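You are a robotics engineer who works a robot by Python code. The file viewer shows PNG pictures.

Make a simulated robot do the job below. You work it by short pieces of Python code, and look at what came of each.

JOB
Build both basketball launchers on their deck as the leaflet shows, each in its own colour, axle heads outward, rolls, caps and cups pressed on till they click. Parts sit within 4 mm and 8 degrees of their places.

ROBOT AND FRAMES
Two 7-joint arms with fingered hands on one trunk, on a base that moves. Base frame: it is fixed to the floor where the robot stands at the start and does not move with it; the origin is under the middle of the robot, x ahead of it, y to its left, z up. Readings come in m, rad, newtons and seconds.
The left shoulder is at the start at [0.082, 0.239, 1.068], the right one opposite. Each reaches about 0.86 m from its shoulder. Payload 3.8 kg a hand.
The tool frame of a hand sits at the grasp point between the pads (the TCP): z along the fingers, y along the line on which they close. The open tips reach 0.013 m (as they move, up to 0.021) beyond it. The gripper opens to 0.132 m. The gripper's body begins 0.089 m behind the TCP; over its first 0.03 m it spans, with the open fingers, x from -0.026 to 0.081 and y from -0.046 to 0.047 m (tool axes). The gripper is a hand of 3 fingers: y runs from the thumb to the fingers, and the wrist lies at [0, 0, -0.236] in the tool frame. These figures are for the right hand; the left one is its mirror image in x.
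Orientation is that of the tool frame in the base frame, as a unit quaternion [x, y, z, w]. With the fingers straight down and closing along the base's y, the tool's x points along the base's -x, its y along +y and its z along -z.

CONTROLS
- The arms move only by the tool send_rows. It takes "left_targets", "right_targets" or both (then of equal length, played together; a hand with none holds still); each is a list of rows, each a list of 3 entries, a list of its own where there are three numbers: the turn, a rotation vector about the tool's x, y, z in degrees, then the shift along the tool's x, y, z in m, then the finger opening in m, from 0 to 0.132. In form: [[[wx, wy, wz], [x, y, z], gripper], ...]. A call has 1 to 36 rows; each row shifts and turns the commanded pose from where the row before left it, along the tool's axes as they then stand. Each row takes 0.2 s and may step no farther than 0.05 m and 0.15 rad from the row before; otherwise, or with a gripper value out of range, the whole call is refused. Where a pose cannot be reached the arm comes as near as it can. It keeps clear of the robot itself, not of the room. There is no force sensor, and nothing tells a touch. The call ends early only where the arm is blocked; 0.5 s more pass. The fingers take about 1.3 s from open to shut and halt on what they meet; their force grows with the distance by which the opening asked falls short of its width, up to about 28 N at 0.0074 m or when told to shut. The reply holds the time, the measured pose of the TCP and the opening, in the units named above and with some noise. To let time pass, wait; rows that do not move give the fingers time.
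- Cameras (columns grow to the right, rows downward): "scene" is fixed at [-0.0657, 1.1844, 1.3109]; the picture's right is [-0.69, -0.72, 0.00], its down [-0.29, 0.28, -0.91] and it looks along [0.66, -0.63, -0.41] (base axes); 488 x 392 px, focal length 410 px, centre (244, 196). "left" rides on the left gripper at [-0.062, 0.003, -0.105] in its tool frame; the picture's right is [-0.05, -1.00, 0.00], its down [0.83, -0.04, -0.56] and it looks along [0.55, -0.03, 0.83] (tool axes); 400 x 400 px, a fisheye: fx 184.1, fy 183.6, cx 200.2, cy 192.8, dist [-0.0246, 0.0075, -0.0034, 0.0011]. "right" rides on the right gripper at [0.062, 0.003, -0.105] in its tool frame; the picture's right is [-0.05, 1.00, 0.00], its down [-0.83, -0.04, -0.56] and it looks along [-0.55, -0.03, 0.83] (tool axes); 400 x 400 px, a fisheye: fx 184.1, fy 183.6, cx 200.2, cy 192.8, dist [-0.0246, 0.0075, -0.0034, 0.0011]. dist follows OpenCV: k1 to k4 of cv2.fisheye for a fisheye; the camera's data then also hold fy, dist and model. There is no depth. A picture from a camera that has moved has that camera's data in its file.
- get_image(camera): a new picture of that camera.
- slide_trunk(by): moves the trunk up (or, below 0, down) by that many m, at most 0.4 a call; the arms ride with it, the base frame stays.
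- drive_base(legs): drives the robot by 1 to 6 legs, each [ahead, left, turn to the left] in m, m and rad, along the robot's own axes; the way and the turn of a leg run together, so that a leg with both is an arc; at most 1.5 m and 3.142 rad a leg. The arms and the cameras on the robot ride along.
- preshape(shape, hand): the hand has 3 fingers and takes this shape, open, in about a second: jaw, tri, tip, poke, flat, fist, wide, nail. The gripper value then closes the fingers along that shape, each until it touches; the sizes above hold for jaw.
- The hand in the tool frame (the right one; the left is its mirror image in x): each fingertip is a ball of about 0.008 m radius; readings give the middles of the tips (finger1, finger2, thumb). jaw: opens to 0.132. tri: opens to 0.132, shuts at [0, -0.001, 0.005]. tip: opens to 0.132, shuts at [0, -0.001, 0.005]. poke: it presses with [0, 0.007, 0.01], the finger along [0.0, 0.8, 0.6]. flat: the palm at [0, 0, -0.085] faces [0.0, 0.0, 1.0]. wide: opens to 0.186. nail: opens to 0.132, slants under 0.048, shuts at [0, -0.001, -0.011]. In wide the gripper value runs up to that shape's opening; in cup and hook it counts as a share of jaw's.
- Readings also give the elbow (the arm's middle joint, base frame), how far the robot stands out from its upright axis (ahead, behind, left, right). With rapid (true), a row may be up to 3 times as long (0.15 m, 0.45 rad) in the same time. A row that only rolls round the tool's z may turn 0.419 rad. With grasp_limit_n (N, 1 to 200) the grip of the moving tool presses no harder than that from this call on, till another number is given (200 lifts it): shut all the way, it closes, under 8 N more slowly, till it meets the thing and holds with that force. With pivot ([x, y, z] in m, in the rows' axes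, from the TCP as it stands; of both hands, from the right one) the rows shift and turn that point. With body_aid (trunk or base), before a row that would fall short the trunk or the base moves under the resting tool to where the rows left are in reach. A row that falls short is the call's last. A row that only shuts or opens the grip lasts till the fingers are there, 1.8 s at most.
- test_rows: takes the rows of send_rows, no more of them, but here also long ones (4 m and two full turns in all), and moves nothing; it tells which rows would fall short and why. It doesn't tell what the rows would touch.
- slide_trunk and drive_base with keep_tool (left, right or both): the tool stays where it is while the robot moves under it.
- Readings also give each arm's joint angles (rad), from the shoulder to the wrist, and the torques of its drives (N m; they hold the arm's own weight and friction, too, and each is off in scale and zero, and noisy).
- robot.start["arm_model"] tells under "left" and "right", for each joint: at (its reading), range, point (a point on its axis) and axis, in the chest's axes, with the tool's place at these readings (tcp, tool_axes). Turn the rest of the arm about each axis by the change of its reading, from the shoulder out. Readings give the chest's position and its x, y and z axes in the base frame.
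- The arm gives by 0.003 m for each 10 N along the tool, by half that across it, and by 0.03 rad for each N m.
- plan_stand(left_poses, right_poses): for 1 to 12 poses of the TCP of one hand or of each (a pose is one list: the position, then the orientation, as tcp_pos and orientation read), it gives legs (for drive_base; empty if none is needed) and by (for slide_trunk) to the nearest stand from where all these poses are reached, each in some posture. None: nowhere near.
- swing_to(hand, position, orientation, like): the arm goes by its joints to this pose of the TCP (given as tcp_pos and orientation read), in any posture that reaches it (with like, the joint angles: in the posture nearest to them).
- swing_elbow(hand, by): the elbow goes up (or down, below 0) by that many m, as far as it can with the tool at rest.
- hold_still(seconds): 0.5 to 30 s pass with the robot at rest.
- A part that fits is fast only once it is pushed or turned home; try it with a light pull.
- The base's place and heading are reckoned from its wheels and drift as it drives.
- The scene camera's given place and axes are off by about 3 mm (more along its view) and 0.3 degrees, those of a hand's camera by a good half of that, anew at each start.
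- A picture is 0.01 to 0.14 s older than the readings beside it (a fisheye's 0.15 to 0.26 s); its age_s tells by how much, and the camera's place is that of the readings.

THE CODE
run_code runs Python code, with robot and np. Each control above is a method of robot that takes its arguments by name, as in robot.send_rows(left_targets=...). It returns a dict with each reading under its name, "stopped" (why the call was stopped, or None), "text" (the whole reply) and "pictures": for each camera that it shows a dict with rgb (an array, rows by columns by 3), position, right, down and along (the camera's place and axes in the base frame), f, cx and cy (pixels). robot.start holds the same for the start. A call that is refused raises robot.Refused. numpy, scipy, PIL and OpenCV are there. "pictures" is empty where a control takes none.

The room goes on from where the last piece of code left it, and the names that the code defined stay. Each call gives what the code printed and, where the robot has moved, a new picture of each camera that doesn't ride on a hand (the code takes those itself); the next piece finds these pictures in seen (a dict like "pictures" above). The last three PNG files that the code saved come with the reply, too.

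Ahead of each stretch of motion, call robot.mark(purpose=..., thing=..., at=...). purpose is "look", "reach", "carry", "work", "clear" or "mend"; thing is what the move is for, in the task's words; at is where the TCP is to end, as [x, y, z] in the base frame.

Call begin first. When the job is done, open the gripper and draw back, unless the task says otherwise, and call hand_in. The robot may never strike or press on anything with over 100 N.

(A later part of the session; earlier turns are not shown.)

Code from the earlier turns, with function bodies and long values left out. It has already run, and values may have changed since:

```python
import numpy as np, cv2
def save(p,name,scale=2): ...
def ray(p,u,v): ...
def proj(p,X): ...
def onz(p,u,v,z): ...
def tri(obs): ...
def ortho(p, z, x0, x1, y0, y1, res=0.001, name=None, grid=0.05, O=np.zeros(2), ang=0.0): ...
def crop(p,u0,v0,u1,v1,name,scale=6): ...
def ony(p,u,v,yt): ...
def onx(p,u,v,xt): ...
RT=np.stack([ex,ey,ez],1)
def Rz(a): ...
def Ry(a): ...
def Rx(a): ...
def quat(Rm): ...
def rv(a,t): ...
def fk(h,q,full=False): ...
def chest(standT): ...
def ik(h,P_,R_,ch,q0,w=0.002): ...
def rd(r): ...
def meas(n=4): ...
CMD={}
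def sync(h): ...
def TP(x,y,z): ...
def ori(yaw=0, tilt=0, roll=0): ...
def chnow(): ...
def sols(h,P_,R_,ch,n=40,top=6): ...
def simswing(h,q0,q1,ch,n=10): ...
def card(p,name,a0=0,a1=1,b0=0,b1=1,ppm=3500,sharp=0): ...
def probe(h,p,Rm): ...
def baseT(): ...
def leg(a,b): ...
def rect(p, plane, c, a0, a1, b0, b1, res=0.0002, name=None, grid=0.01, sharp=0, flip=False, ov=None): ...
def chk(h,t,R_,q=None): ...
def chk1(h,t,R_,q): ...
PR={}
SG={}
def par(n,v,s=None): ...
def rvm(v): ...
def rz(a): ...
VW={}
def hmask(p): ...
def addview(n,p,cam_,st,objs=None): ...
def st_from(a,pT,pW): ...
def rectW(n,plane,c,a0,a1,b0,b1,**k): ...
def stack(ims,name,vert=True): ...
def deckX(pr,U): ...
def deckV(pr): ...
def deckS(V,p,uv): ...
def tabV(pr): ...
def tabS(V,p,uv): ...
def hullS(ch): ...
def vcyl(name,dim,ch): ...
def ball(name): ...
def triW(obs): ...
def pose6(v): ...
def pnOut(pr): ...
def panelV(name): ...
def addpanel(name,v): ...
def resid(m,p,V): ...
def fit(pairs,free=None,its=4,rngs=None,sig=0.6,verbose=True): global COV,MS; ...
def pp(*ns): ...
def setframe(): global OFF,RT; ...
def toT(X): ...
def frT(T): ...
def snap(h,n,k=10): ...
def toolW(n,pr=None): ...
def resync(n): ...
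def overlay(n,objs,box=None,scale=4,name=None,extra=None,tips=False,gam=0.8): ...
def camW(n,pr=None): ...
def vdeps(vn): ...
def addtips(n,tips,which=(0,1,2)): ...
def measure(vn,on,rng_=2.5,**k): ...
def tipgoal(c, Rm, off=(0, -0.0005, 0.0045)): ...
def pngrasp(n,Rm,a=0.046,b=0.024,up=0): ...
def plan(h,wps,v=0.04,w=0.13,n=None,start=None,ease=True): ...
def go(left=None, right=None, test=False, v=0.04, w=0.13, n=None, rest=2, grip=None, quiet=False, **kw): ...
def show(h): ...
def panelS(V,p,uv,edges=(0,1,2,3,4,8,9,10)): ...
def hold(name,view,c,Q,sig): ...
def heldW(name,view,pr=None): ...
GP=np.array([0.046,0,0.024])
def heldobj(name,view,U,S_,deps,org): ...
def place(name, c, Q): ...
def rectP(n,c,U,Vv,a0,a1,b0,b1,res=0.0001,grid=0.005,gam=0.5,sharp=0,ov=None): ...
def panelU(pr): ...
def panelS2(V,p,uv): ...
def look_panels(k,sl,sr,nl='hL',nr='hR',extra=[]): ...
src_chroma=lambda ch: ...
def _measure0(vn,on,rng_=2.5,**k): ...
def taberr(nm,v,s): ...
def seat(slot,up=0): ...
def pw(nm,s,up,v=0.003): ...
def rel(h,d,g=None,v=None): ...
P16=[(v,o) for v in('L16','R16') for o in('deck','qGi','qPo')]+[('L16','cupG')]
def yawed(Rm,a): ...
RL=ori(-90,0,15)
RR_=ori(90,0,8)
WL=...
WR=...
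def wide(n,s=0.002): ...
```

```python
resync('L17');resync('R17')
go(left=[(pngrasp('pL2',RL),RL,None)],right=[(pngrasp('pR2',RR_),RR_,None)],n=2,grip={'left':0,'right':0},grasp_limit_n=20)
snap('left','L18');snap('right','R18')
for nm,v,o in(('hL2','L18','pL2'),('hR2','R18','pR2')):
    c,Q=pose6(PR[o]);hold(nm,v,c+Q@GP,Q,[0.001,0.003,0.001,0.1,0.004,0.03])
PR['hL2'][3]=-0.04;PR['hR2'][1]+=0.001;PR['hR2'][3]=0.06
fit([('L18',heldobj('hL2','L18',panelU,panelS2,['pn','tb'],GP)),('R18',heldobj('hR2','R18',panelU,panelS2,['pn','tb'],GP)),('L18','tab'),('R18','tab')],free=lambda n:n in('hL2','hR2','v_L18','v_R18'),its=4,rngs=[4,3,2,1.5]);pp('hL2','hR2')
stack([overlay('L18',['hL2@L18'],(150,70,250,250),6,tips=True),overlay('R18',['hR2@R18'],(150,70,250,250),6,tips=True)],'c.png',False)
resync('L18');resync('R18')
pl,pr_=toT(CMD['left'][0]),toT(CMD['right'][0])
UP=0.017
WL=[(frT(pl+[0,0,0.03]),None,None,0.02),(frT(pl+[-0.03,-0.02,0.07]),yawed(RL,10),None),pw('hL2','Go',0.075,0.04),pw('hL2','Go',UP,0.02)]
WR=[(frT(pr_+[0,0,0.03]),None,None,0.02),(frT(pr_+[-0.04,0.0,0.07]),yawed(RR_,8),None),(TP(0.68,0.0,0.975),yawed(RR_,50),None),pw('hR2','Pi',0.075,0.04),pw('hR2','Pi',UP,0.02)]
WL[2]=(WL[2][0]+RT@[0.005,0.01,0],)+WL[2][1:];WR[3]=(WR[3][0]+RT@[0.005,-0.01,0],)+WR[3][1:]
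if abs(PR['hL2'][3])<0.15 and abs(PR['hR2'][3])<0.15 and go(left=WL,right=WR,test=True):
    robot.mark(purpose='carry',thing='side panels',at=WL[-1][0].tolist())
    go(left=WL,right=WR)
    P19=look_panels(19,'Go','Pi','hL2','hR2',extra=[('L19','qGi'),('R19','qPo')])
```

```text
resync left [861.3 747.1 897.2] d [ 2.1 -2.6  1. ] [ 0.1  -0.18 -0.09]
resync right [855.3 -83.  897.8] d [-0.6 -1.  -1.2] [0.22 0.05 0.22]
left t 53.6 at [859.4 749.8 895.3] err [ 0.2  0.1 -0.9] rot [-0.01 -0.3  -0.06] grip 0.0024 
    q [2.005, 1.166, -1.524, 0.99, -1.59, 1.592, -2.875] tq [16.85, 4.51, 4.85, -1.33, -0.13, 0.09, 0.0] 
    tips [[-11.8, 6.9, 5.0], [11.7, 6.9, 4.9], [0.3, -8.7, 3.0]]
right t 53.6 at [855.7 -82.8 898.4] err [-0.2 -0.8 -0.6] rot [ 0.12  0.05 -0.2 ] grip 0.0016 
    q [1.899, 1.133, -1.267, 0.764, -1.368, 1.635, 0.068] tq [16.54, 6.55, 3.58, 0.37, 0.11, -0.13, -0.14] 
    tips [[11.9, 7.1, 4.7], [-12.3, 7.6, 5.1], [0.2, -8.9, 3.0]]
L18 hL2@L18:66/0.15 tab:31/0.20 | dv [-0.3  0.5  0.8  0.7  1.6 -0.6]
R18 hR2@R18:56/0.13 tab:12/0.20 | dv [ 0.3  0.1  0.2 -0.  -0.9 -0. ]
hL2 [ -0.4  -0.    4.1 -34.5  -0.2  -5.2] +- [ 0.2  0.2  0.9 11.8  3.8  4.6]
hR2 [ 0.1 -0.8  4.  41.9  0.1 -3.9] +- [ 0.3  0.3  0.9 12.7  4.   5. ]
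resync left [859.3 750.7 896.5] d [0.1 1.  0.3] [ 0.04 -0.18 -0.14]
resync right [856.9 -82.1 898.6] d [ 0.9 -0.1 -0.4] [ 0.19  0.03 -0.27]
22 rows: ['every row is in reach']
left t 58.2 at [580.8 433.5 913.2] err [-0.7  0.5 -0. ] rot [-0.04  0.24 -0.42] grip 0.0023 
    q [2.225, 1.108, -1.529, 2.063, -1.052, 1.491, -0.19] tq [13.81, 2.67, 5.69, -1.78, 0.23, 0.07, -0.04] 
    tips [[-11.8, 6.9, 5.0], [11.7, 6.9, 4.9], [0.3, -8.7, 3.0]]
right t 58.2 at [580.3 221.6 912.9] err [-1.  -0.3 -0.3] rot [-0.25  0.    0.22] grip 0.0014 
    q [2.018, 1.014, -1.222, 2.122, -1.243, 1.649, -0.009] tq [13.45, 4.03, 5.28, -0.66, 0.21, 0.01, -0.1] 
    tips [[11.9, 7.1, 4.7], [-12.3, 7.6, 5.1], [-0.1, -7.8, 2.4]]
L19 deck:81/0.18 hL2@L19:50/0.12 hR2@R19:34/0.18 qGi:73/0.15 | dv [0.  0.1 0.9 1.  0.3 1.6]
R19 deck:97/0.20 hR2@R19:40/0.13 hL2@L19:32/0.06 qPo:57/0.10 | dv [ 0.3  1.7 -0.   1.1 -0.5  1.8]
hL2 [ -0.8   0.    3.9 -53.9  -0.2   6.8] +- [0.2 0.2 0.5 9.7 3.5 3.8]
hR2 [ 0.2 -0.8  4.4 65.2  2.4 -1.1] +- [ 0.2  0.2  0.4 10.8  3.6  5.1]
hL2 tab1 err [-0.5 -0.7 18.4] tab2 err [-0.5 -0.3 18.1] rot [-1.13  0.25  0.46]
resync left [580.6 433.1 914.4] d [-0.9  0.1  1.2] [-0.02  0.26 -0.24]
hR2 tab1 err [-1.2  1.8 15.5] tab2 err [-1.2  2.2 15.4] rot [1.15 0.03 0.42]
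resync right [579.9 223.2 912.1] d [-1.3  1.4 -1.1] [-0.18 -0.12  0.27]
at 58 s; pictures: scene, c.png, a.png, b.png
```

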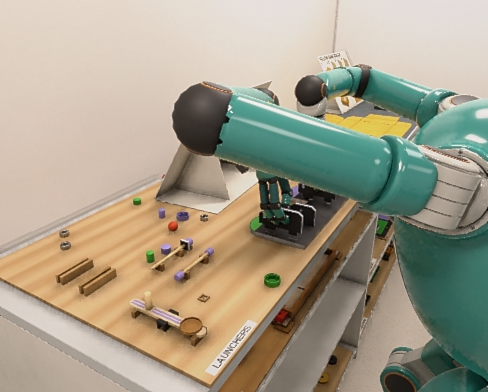

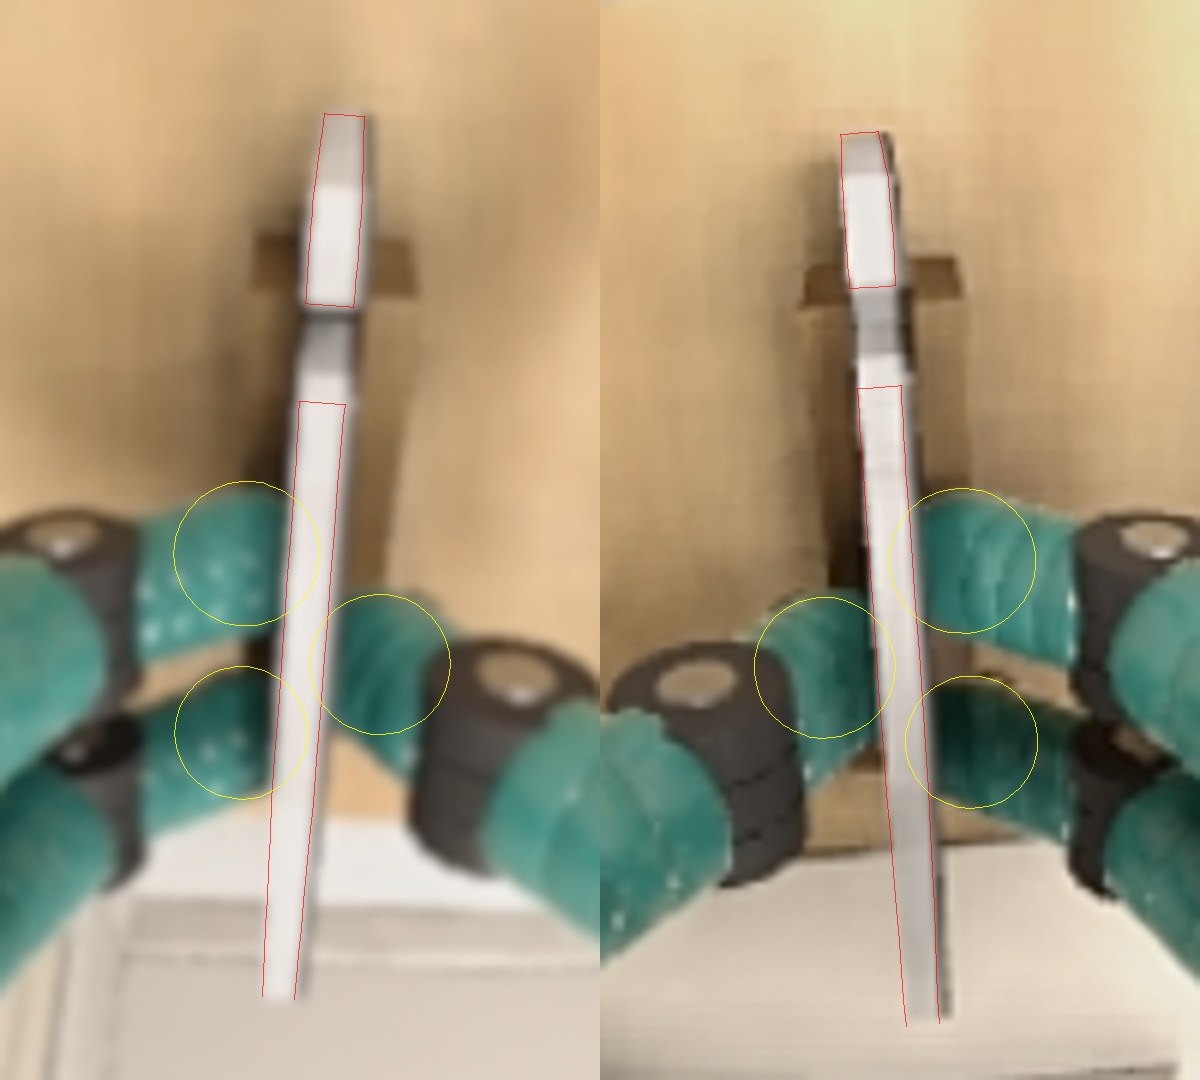

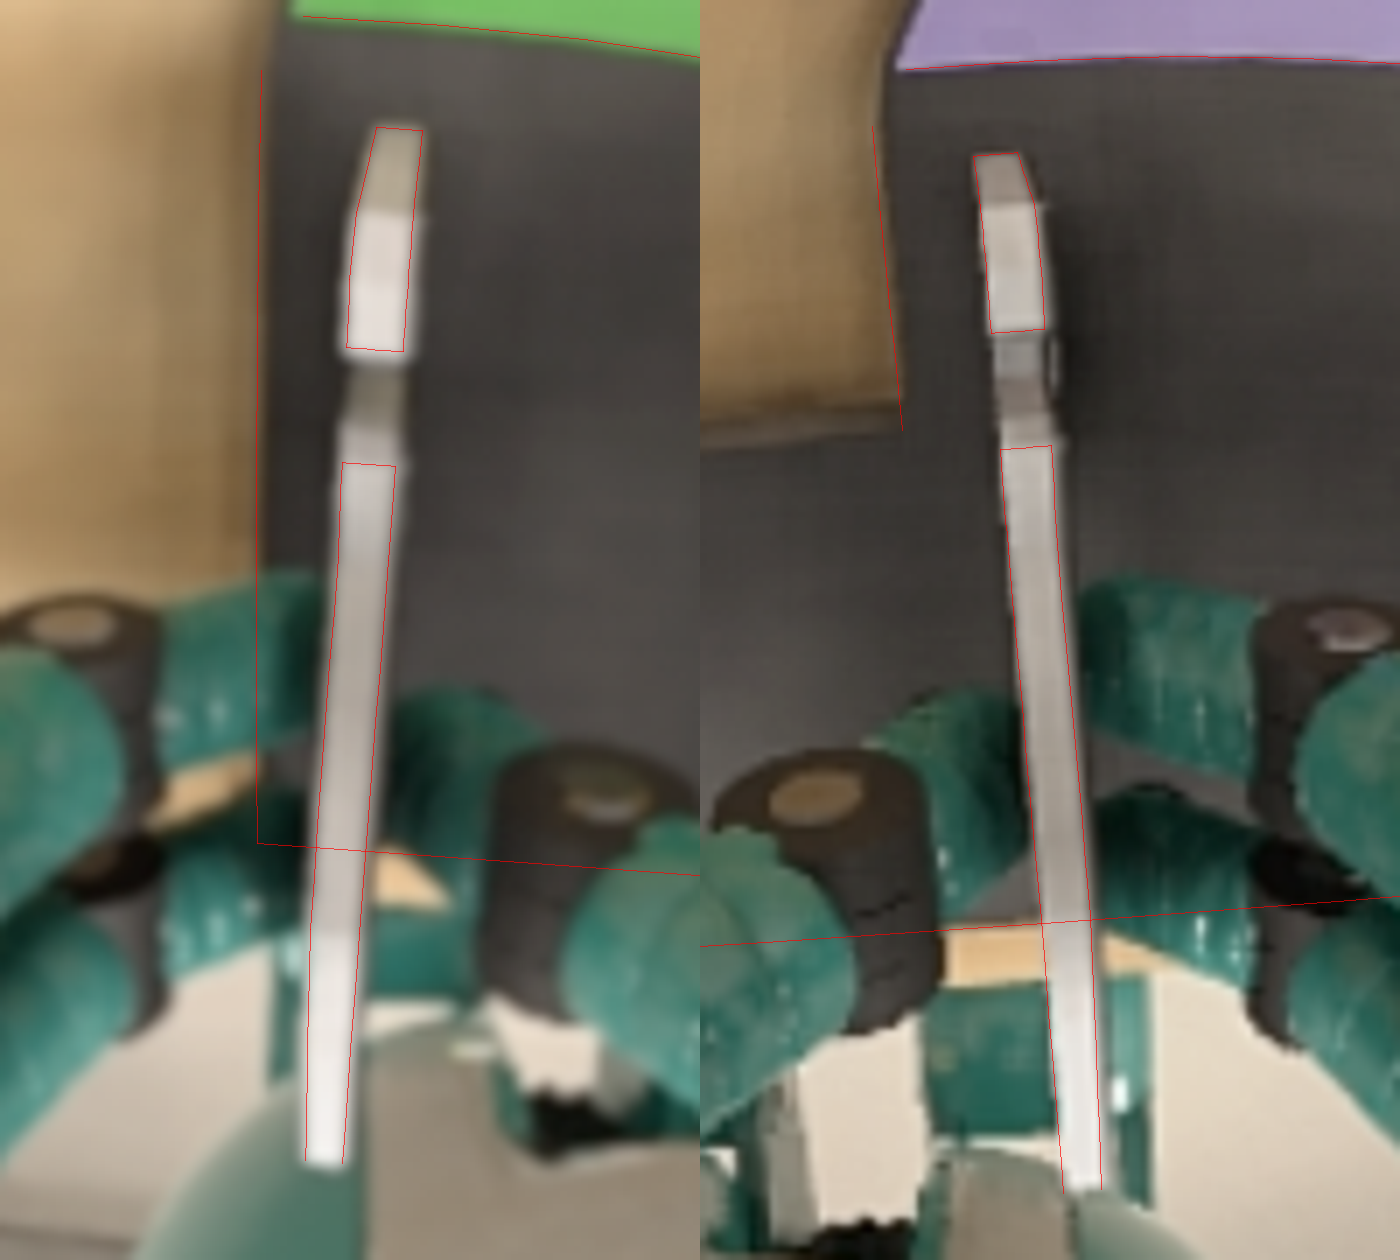

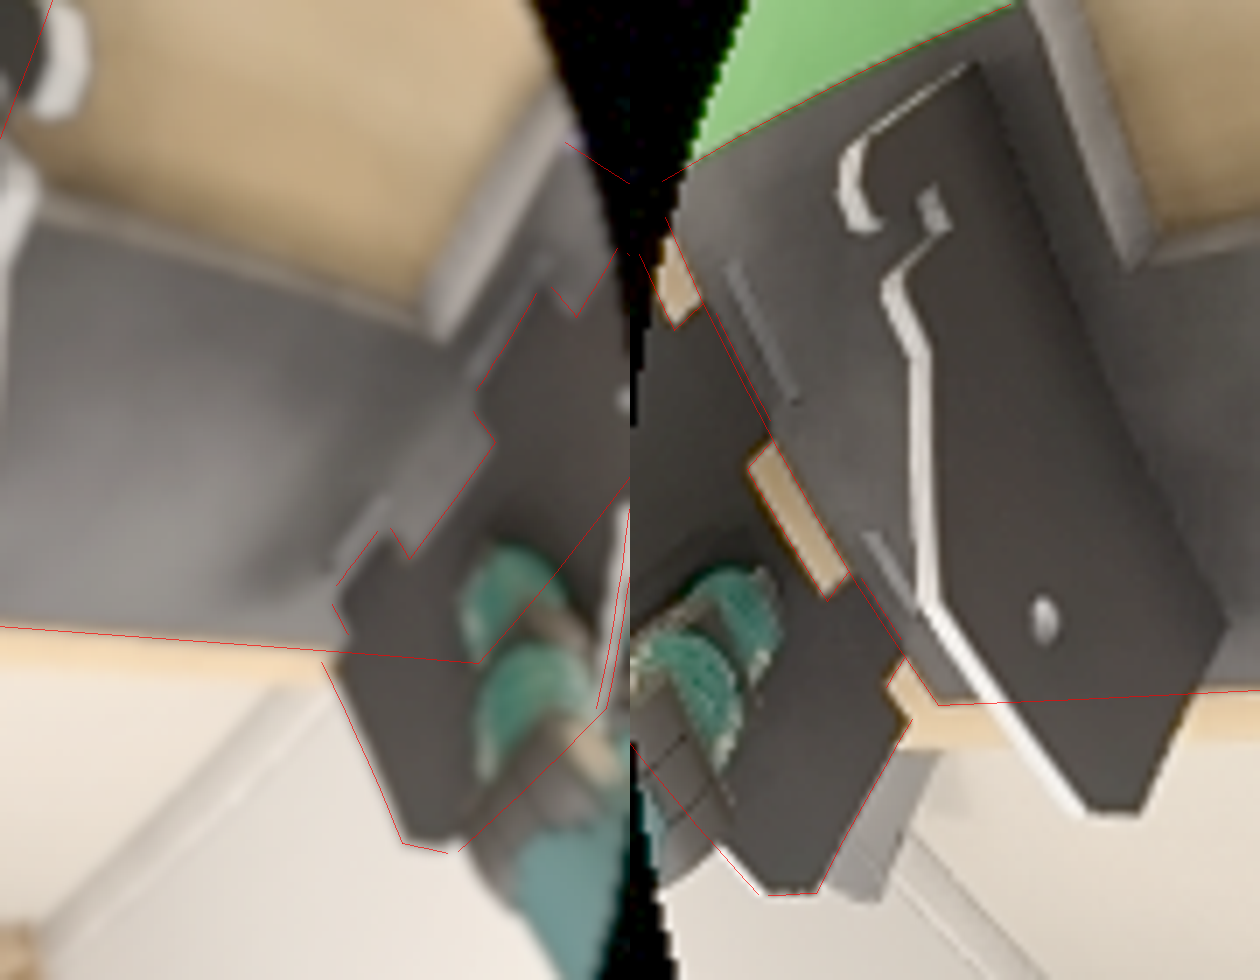

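```python
par('st3',PR['st2'],[0.01,0.005,0.005])
for n in('L15','R15','L16','R16','L19','R19'): VW[n]['st']=3
STN=3
for nm,v in(('hL','L15'),('hR','R15'),('hL2','L19'),('hR2','R19')): heldobj(nm,v,panelU,panelS2,['pn','tb'],GP)
PD=[x for x in P16 if x[1]!='cupG']+P19+[('L15','deck'),('R15','deck'),('R19','qGi')]
fit(PD,free=lambda n:n in('st3','hL2','hR2','qGi','qPo') or n[:2]=='v_',its=3,rngs=[2,2,1.5]);pp('st2','st3','qGi','qPo','hL2','hR2')
old=frT([0.58,0.29,0]);setframe();print('deck shift',toT(old)-[0.58,0.29,0])
taberr('hL2','L19','Go');taberr('hR2','R19','Pi')
resync('L19');resync('R19')
go(left=[pw('hL2','Go',0.0118,0.003)],right=[pw('hR2','Pi',0.0118,0.003)],n=3)
P20=look_panels(20,'Go','Pi','hL2','hR2',extra=[('L20','qGi'),('R20','qPo'),('R20','qGi')])
```

```text
L16 deck:127/0.13 qGi:79/0.17 qPo:43/0.17 | dv [ 0.  -0.5 -0.7 -0.2 -0.2  0. ]
R16 deck:123/0.10 qGi:39/0.04 qPo:78/0.20 | dv [-0.  -0.  -0.1 -0.2 -0.3  0.1]
L19 deck:82/0.12 hL2@L19:50/0.14 hR2@R19:34/0.11 qGi:73/0.17 | dv [-0.1 -0.7  0.4 -0.5  0.1  0.5]
R19 deck:99/0.10 hR2@R19:39/0.13 hL2@L19:32/0.04 qPo:57/0.11 qGi:83/0.13 | dv [-0.2  0.8 -0.2 -0.3 -0.1 -0.2]
L15 deck:111/0.12 | dv [ 0.5  0.3 -0.8  0.1 -0.8  0.2]
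R15 deck:87/0.07 | dv [-0.2  0.1 -0.  -0.  -0.1 -0.2]
st2 [290.9  -3.6  -7.3] +- 
st3 [287.   -1.8  -8.5] +- [0.8 0.4 0.6]
qGi [535.  357.7 868.1  -6.3   0.7   6.1] +- [0.2 0.5 0.3 7.8 3.  3.3]
qPo [534.6 146.9 868.   -7.6   0.4   2. ] +- [ 0.3  0.6  0.4 11.1  4.1  4.2]
hL2 [ -0.8   0.1   3.7 -53.8   0.4   6.8] +- [0.2 0.2 0.4 9.6 3.5 3.8]
hR2 [ 0.3 -0.6  4.5 62.1  1.9  2.8] +- [ 0.2  0.2  0.5 11.6  3.5  5.1]
deck shift [0.0007 0.0011 0.    ]
hL2 tab1 err [-0.7 -0.6 18.1] tab2 err [-0.7 -0.  17.8] rot [-1.21  0.29  0.62]
hR2 tab1 err [-1.2  1.8 15.4] tab2 err [-1.2  2.5 15.3] rot [0.91 0.04 0.75]
resync left [580.4 433.4 914. ] d [-0.3 -0.8 -0.4] [-0.08  0.01 -0.07]
resync right [580.  223.6 912. ] d [-0.9 -0.7 -0.1] [-0.07  0.04 -0.12]
left t 59.3 at [581.4 432.1 909.6] err [ 0.5 -0.9  1.8] rot [0.06 0.09 0.11] grip 0.0023 
    q [2.222, 1.089, -1.538, 2.056, -1.065, 1.497, -0.185] tq [14.2, 1.9, 5.67, -1.69, 0.26, 0.05, 0.06] 
    tips [[-11.8, 6.9, 5.0], [11.7, 6.9, 4.9], [0.3, -8.7, 3.0]]
right t 59.3 at [583. 220. 910.] err [ 1.9 -2.1  1.5] rot [0.28 0.07 0.29] grip 0.0014 
    q [2.016, 1.009, -1.23, 2.112, -1.248, 1.656, -0.007] tq [13.69, 4.06, 4.85, -0.65, 0.25, -0.07, -0.11] 
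    tips [[11.9, 7.1, 4.7], [-12.3, 7.6, 5.1], [-0.1, -7.8, 2.4]]
L20 deck:83/0.08 hL2@L20:63/0.15 hR2@R20:32/0.09 qGi:75/0.15 | dv [ 0.3  0.8 -0.6  0.5 -0.4 -0.8]
R20 deck:94/0.10 hR2@R20:42/0.13 hL2@L20:31/0.07 qPo:54/0.10 qGi:82/0.13 | dv [-1.2  1.  -0.4  0.1  0.5 -0.7]
hL2 [ -0.8   0.    3.8 -57.5   0.4   7.7] +- [0.2 0.2 0.4 9.9 3.5 3.9]
hR2 [ 0.3 -0.6  4.5 60.   1.   2.8] +- [ 0.2  0.2  0.4 10.6  3.5  4.3]
hL2 tab1 err [ 0.6  0.1 12.8] tab2 err [ 0.6  0.3 12.6] rot [-0.2   0.21  0.12]
resync left [581.7 433.3 908.7] d [0.8 0.4 0.9] [0.   0.21 0.07]
hR2 tab1 err [ 1.  0. 12.] tab2 err [ 1.   0.2 11.9] rot [0.11 0.09 0.24]
resync right [582.2 222.2 908.7] d [1.1 0.1 0.2] [0.24 0.14 0.24]
at 59 s; pictures: scene, a.png, b.png
```

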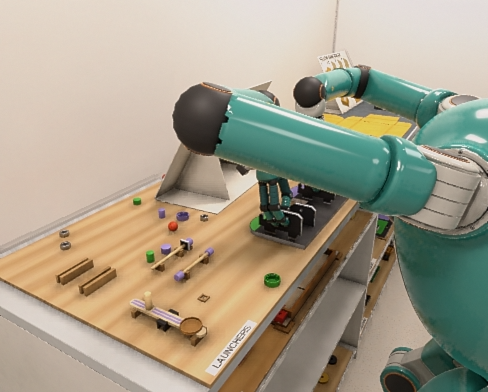

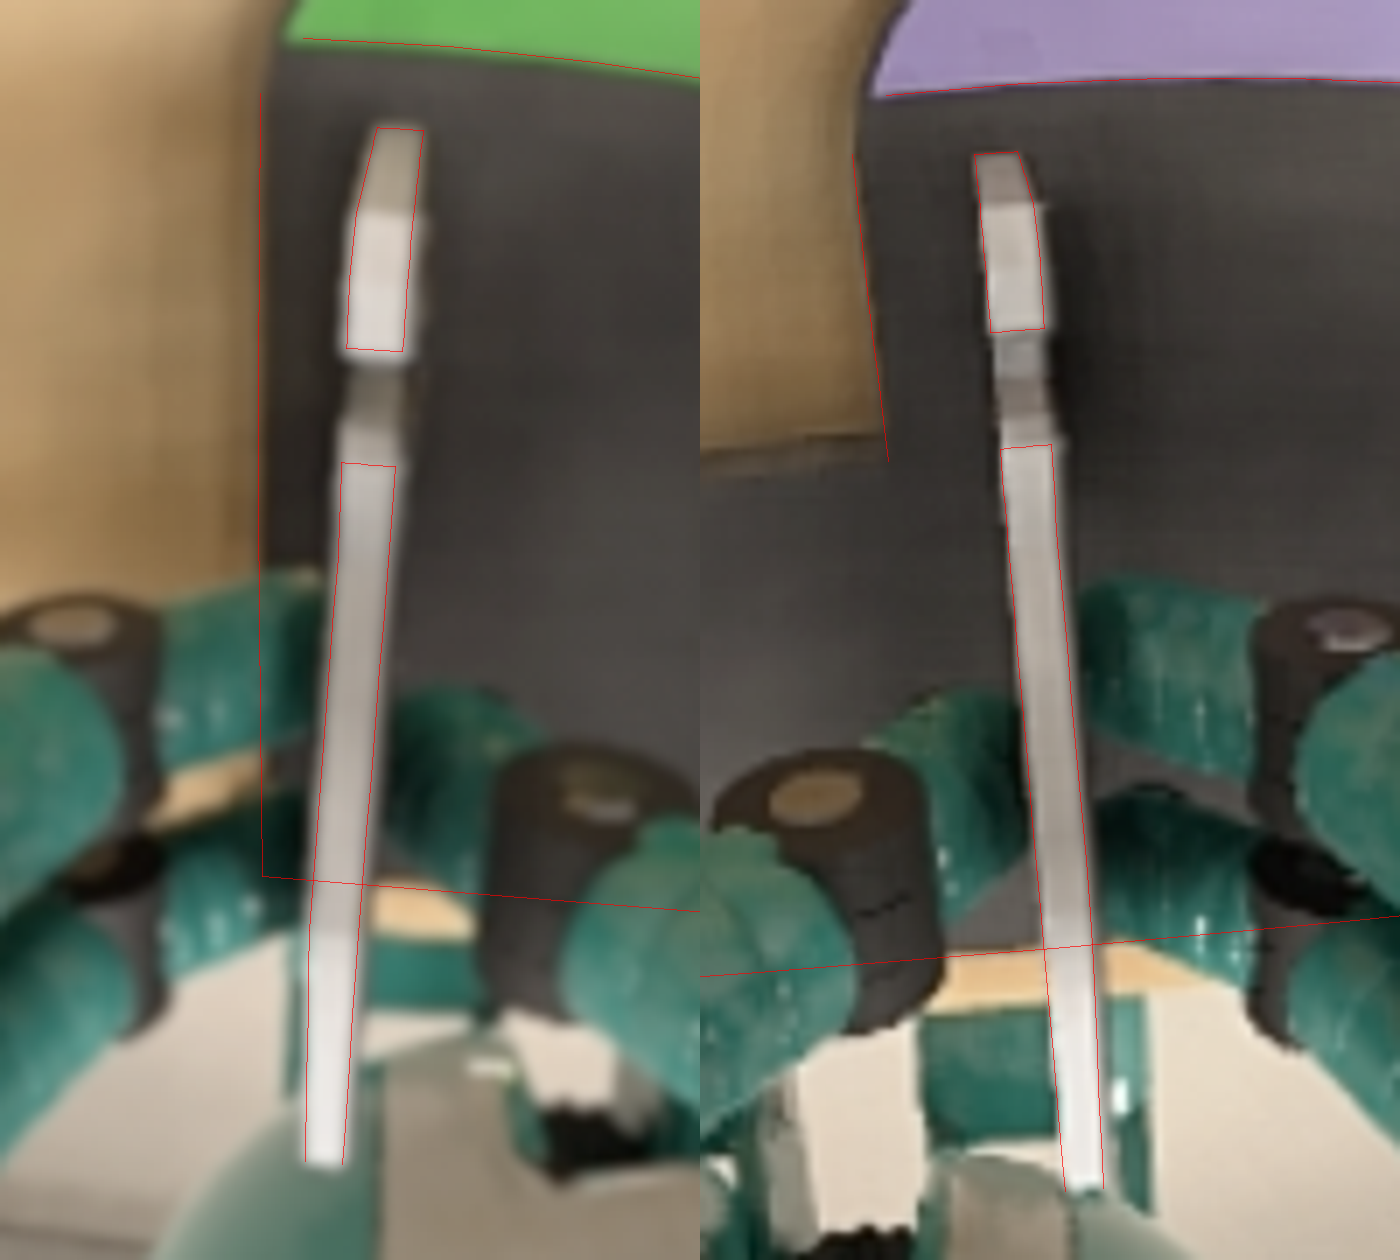

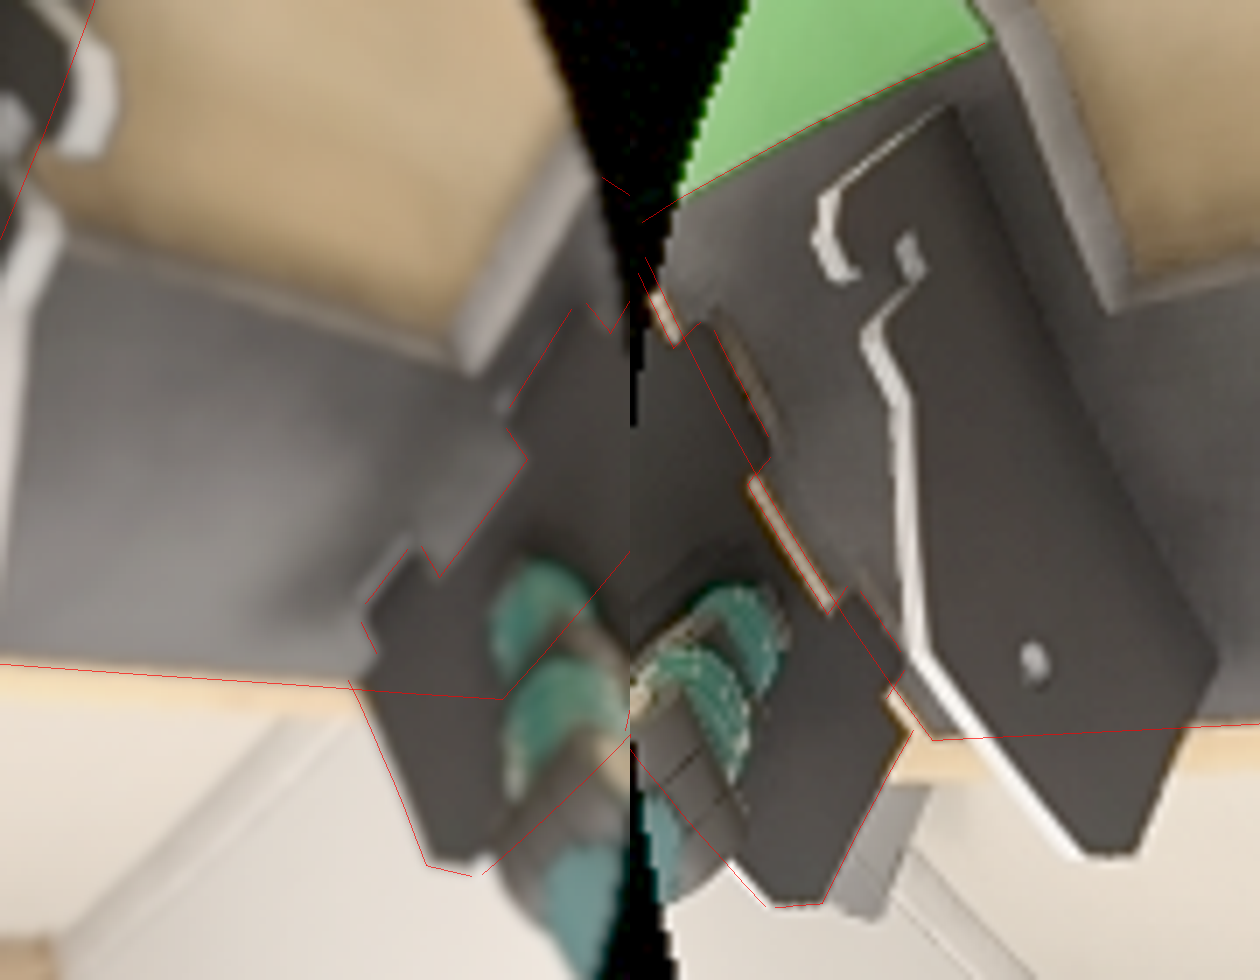

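```python
robot.mark(purpose='work',thing='side panels',at=pw('hL2','Go',0)[0].tolist())
go(left=[pw('hL2','Go',0.0115,0.001),pw('hL2','Go',0.003,0.002)],right=[pw('hR2','Pi',0.011,0.001),pw('hR2','Pi',0.003,0.002)])
P21=look_panels(21,'Go','Pi','hL2','hR2',extra=[('L21','qGi'),('R21','qPo'),('R21','qGi')])
```

```text
left t 61.4 at [580.4 433.2 899.1] err [-0.6  0.3  0. ] rot [-0.06 -0.16  0.25] grip 0.0023 
    q [2.206, 1.08, -1.546, 2.07, -1.093, 1.48, -0.169] tq [13.67, 2.26, 5.53, -0.95, 0.47, 0.08, 0.01] 
    tips [[-11.8, 6.9, 5.0], [11.7, 6.9, 4.9], [0.3, -8.7, 3.0]]
right t 61.4 at [581.3 220.9 905.3] err [ 0.2 -1.2  5.6] rot [-0.27 -0.3  -0.26] grip 0.0019 
    q [2.011, 1.005, -1.234, 2.121, -1.26, 1.653, 0.01] tq [10.04, 2.62, 1.47, -0.41, -0.55, -0.19, -0.05] 
    tips [[11.9, 7.1, 4.7], [-12.3, 7.6, 5.1], [-0.1, -7.8, 2.4]]
L21 deck:78/0.09 hL2@L21:63/0.16 hR2@R21:31/0.11 qGi:76/0.16 | dv [ 0.9  0.1 -0.2  0.8 -1.  -0. ]
R21 deck:85/0.12 hR2@R21:41/0.11 hL2@L21:17/0.12 qPo:61/0.13 qGi:86/0.13 | dv [-0.5  0.5 -0.2 -0.2  0.1  0.2]
hL2 [ -0.8   0.2   3.4 -49.7  -0.4   2.4] +- [ 0.2  0.2  0.5 10.1  3.6  4. ]
hR2 [ 0.  -0.2  3.5 45.4  1.5  5.9] +- [ 0.2  0.2  0.4 10.3  3.6  4.3]
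hL2 tab1 err [-0.9  0.4  3.2] tab2 err [-0.9  0.3  3.5] rot [ 0.42 -0.28 -0.12]
resync left [579.8 432.9 899. ] d [-1.1 -0.  -0. ] [-0.03 -0.24  0.18]
hR2 tab1 err [-0.4 -0.7  9.6] tab2 err [-0.4 -0.8  9.8] rot [-1.06 -0.24 -0.08]
resync right [580.6 222.2 905.4] d [-0.5  0.1  5.7] [-0.23 -0.28 -0.25]
at 61 s; pictures: scene, a.png, b.png
```

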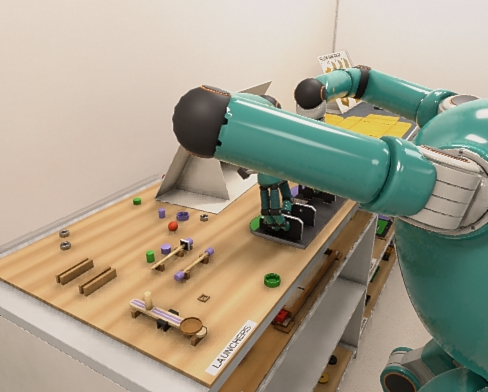

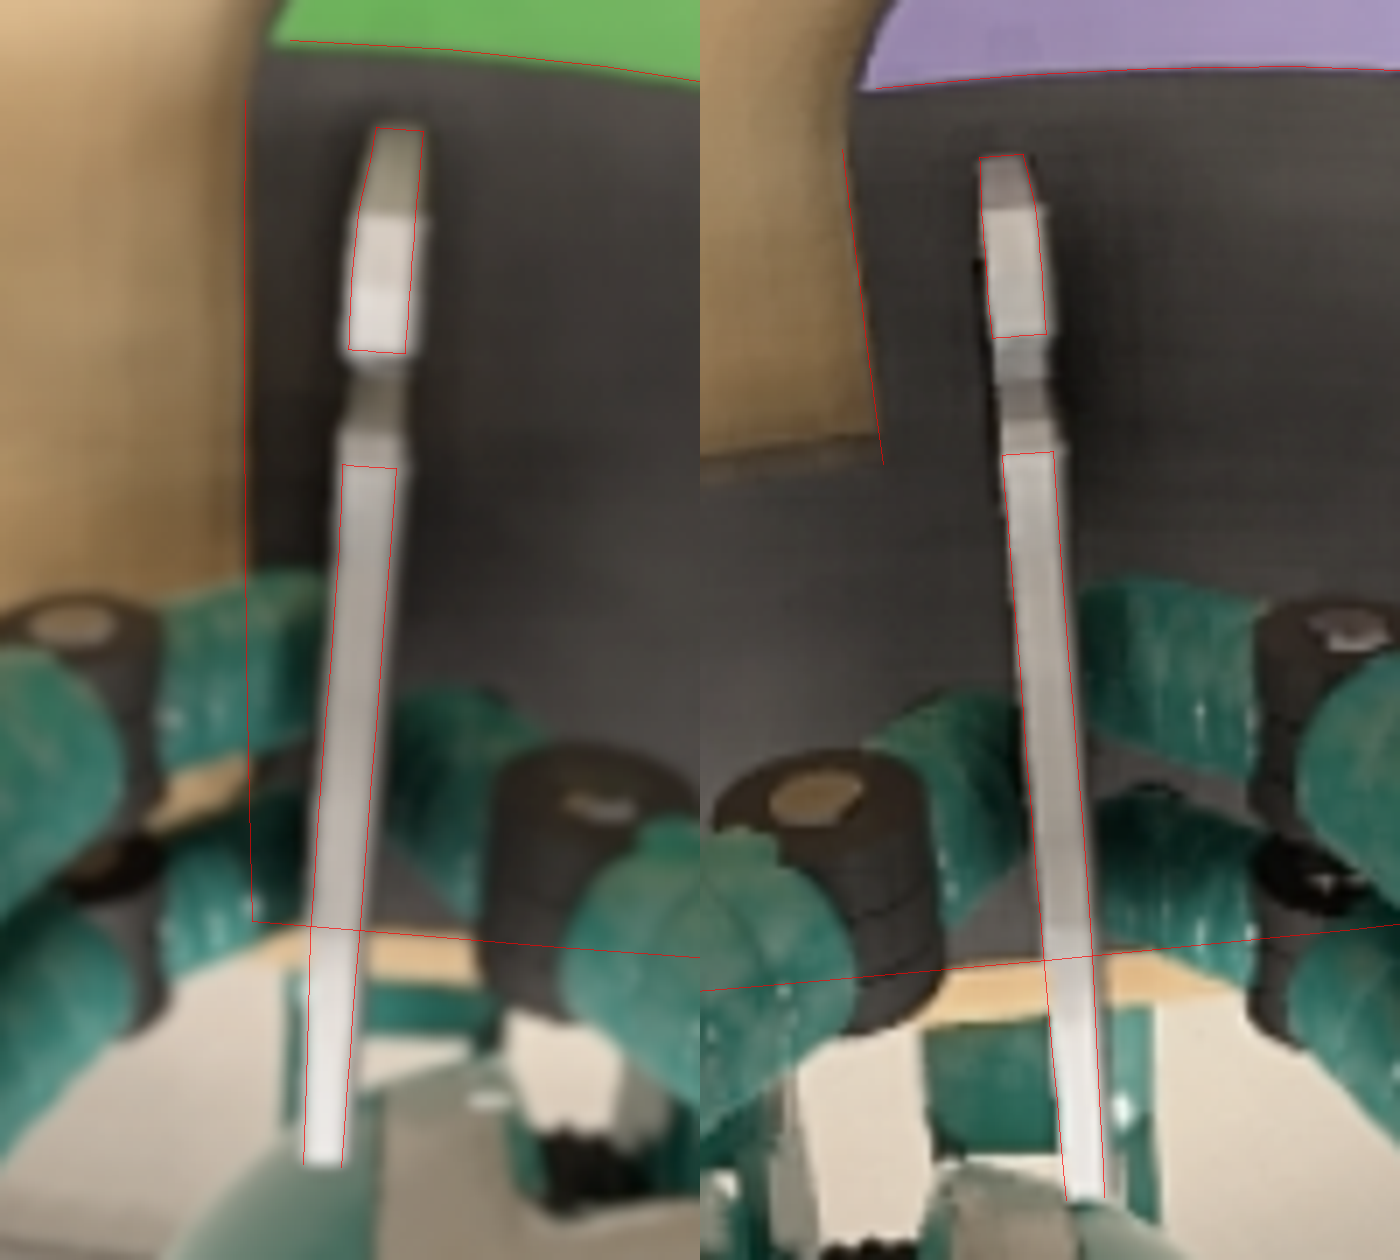

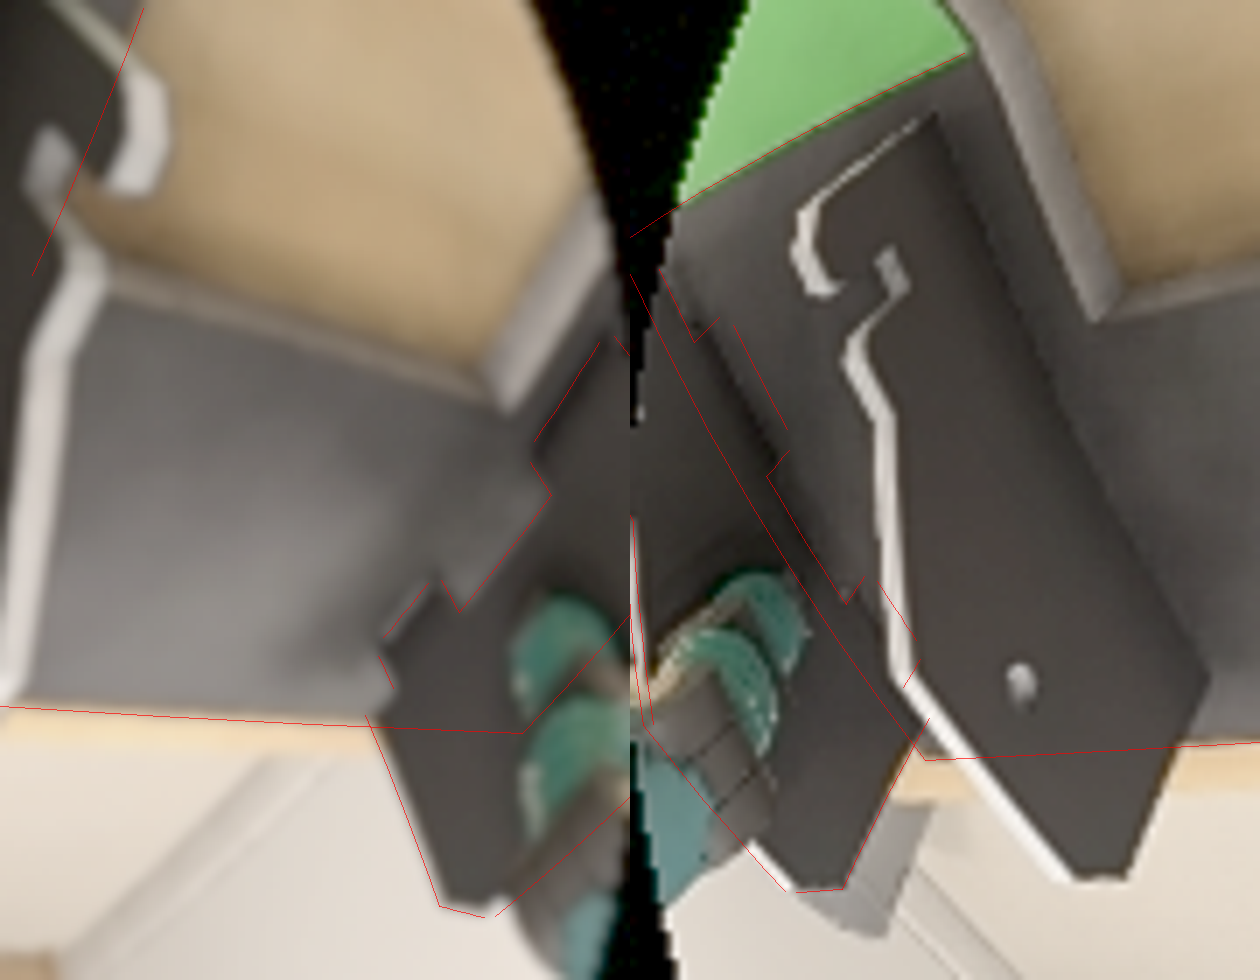

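```python
CMD['right'][0]=CMD['right'][0]-[0,0,0.0057]
robot.mark(purpose='mend',thing='side panel',at=pw('hR2','Pi',0)[0].tolist())
go(left=[pw('hL2','Go',0.0,0.001)],right=[rel('right',[0,0,0.0062],None,0.003),rel('right',[0.0002,0.001,0.0062],None,0.0005),rel('right',[0.0002,0.001,0.002],None,0.002)])
P22=look_panels(22,'Go','Pi','hL2','hR2',extra=[('L22','qGi'),('R22','qPo'),('R22','qGi')])
```

```text
left t 63.5 at [582.8 432.6 896.3] err [ 1.9 -0.3  0.6] rot [ 0.08  0.19 -0.11] grip 0.0023 
    q [2.196, 1.08, -1.546, 2.061, -1.094, 1.478, -0.182] tq [14.08, 2.08, 5.49, -1.18, 0.12, -0.03, -0.01] 
    tips [[-11.8, 6.9, 5.0], [11.7, 6.9, 4.9], [0.3, -8.7, 3.0]]
right t 63.5 at [580.7 221.6 903.1] err [-0.2 -1.7  1.4] rot [-0.14  0.12  0.02] grip 0.0016 
    q [2.005, 1.005, -1.236, 2.124, -1.265, 1.653, 0.014] tq [13.64, 4.77, 4.96, -0.92, 0.31, -0.01, -0.09] 
    tips [[11.9, 7.1, 4.7], [-12.3, 7.6, 5.1], [-0.1, -7.8, 2.4]]
L22 deck:75/0.15 hL2@L22:46/0.14 hR2@R22:22/0.18 qGi:75/0.13 | dv [-1.   0.3 -0.   1.6  0.9  1.9]
R22 deck:82/0.23 hR2@R22:40/0.14 hL2@L22:19/0.18 qPo:65/0.12 qGi:86/0.09 | dv [-0.1  0.7 -0.4  0.8  0.1  4.2]
hL2 [ -0.5   0.2   3.7 -34.7   0.3  -4.5] +- [ 0.2  0.2  0.4 10.   3.6  4.2]
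hR2 [  0.2  -0.8   4.1 102.9   0.7  -6.8] +- [ 0.2  0.2  0.5 11.7  3.6  5. ]
hL2 tab1 err [ 0.1  1.5 -0. ] tab2 err [ 0.1  1.1 -0.3] rot [ 1.08  0.3  -0.42]
resync left [581.5 433.5 895.7] d [ 0.7  0.6 -0. ] [ 0.22  0.25 -0.02]
hR2 tab1 err [-0.   1.6  6.3] tab2 err [-0.   1.   6.5] rot [ 2.13 -0.19 -0.56]
resync right [581.  222.  902.7] d [ 0.2 -1.2  1. ] [-0.1   0.12  0.24]
at 64 s; pictures: scene, a.png, b.png
```

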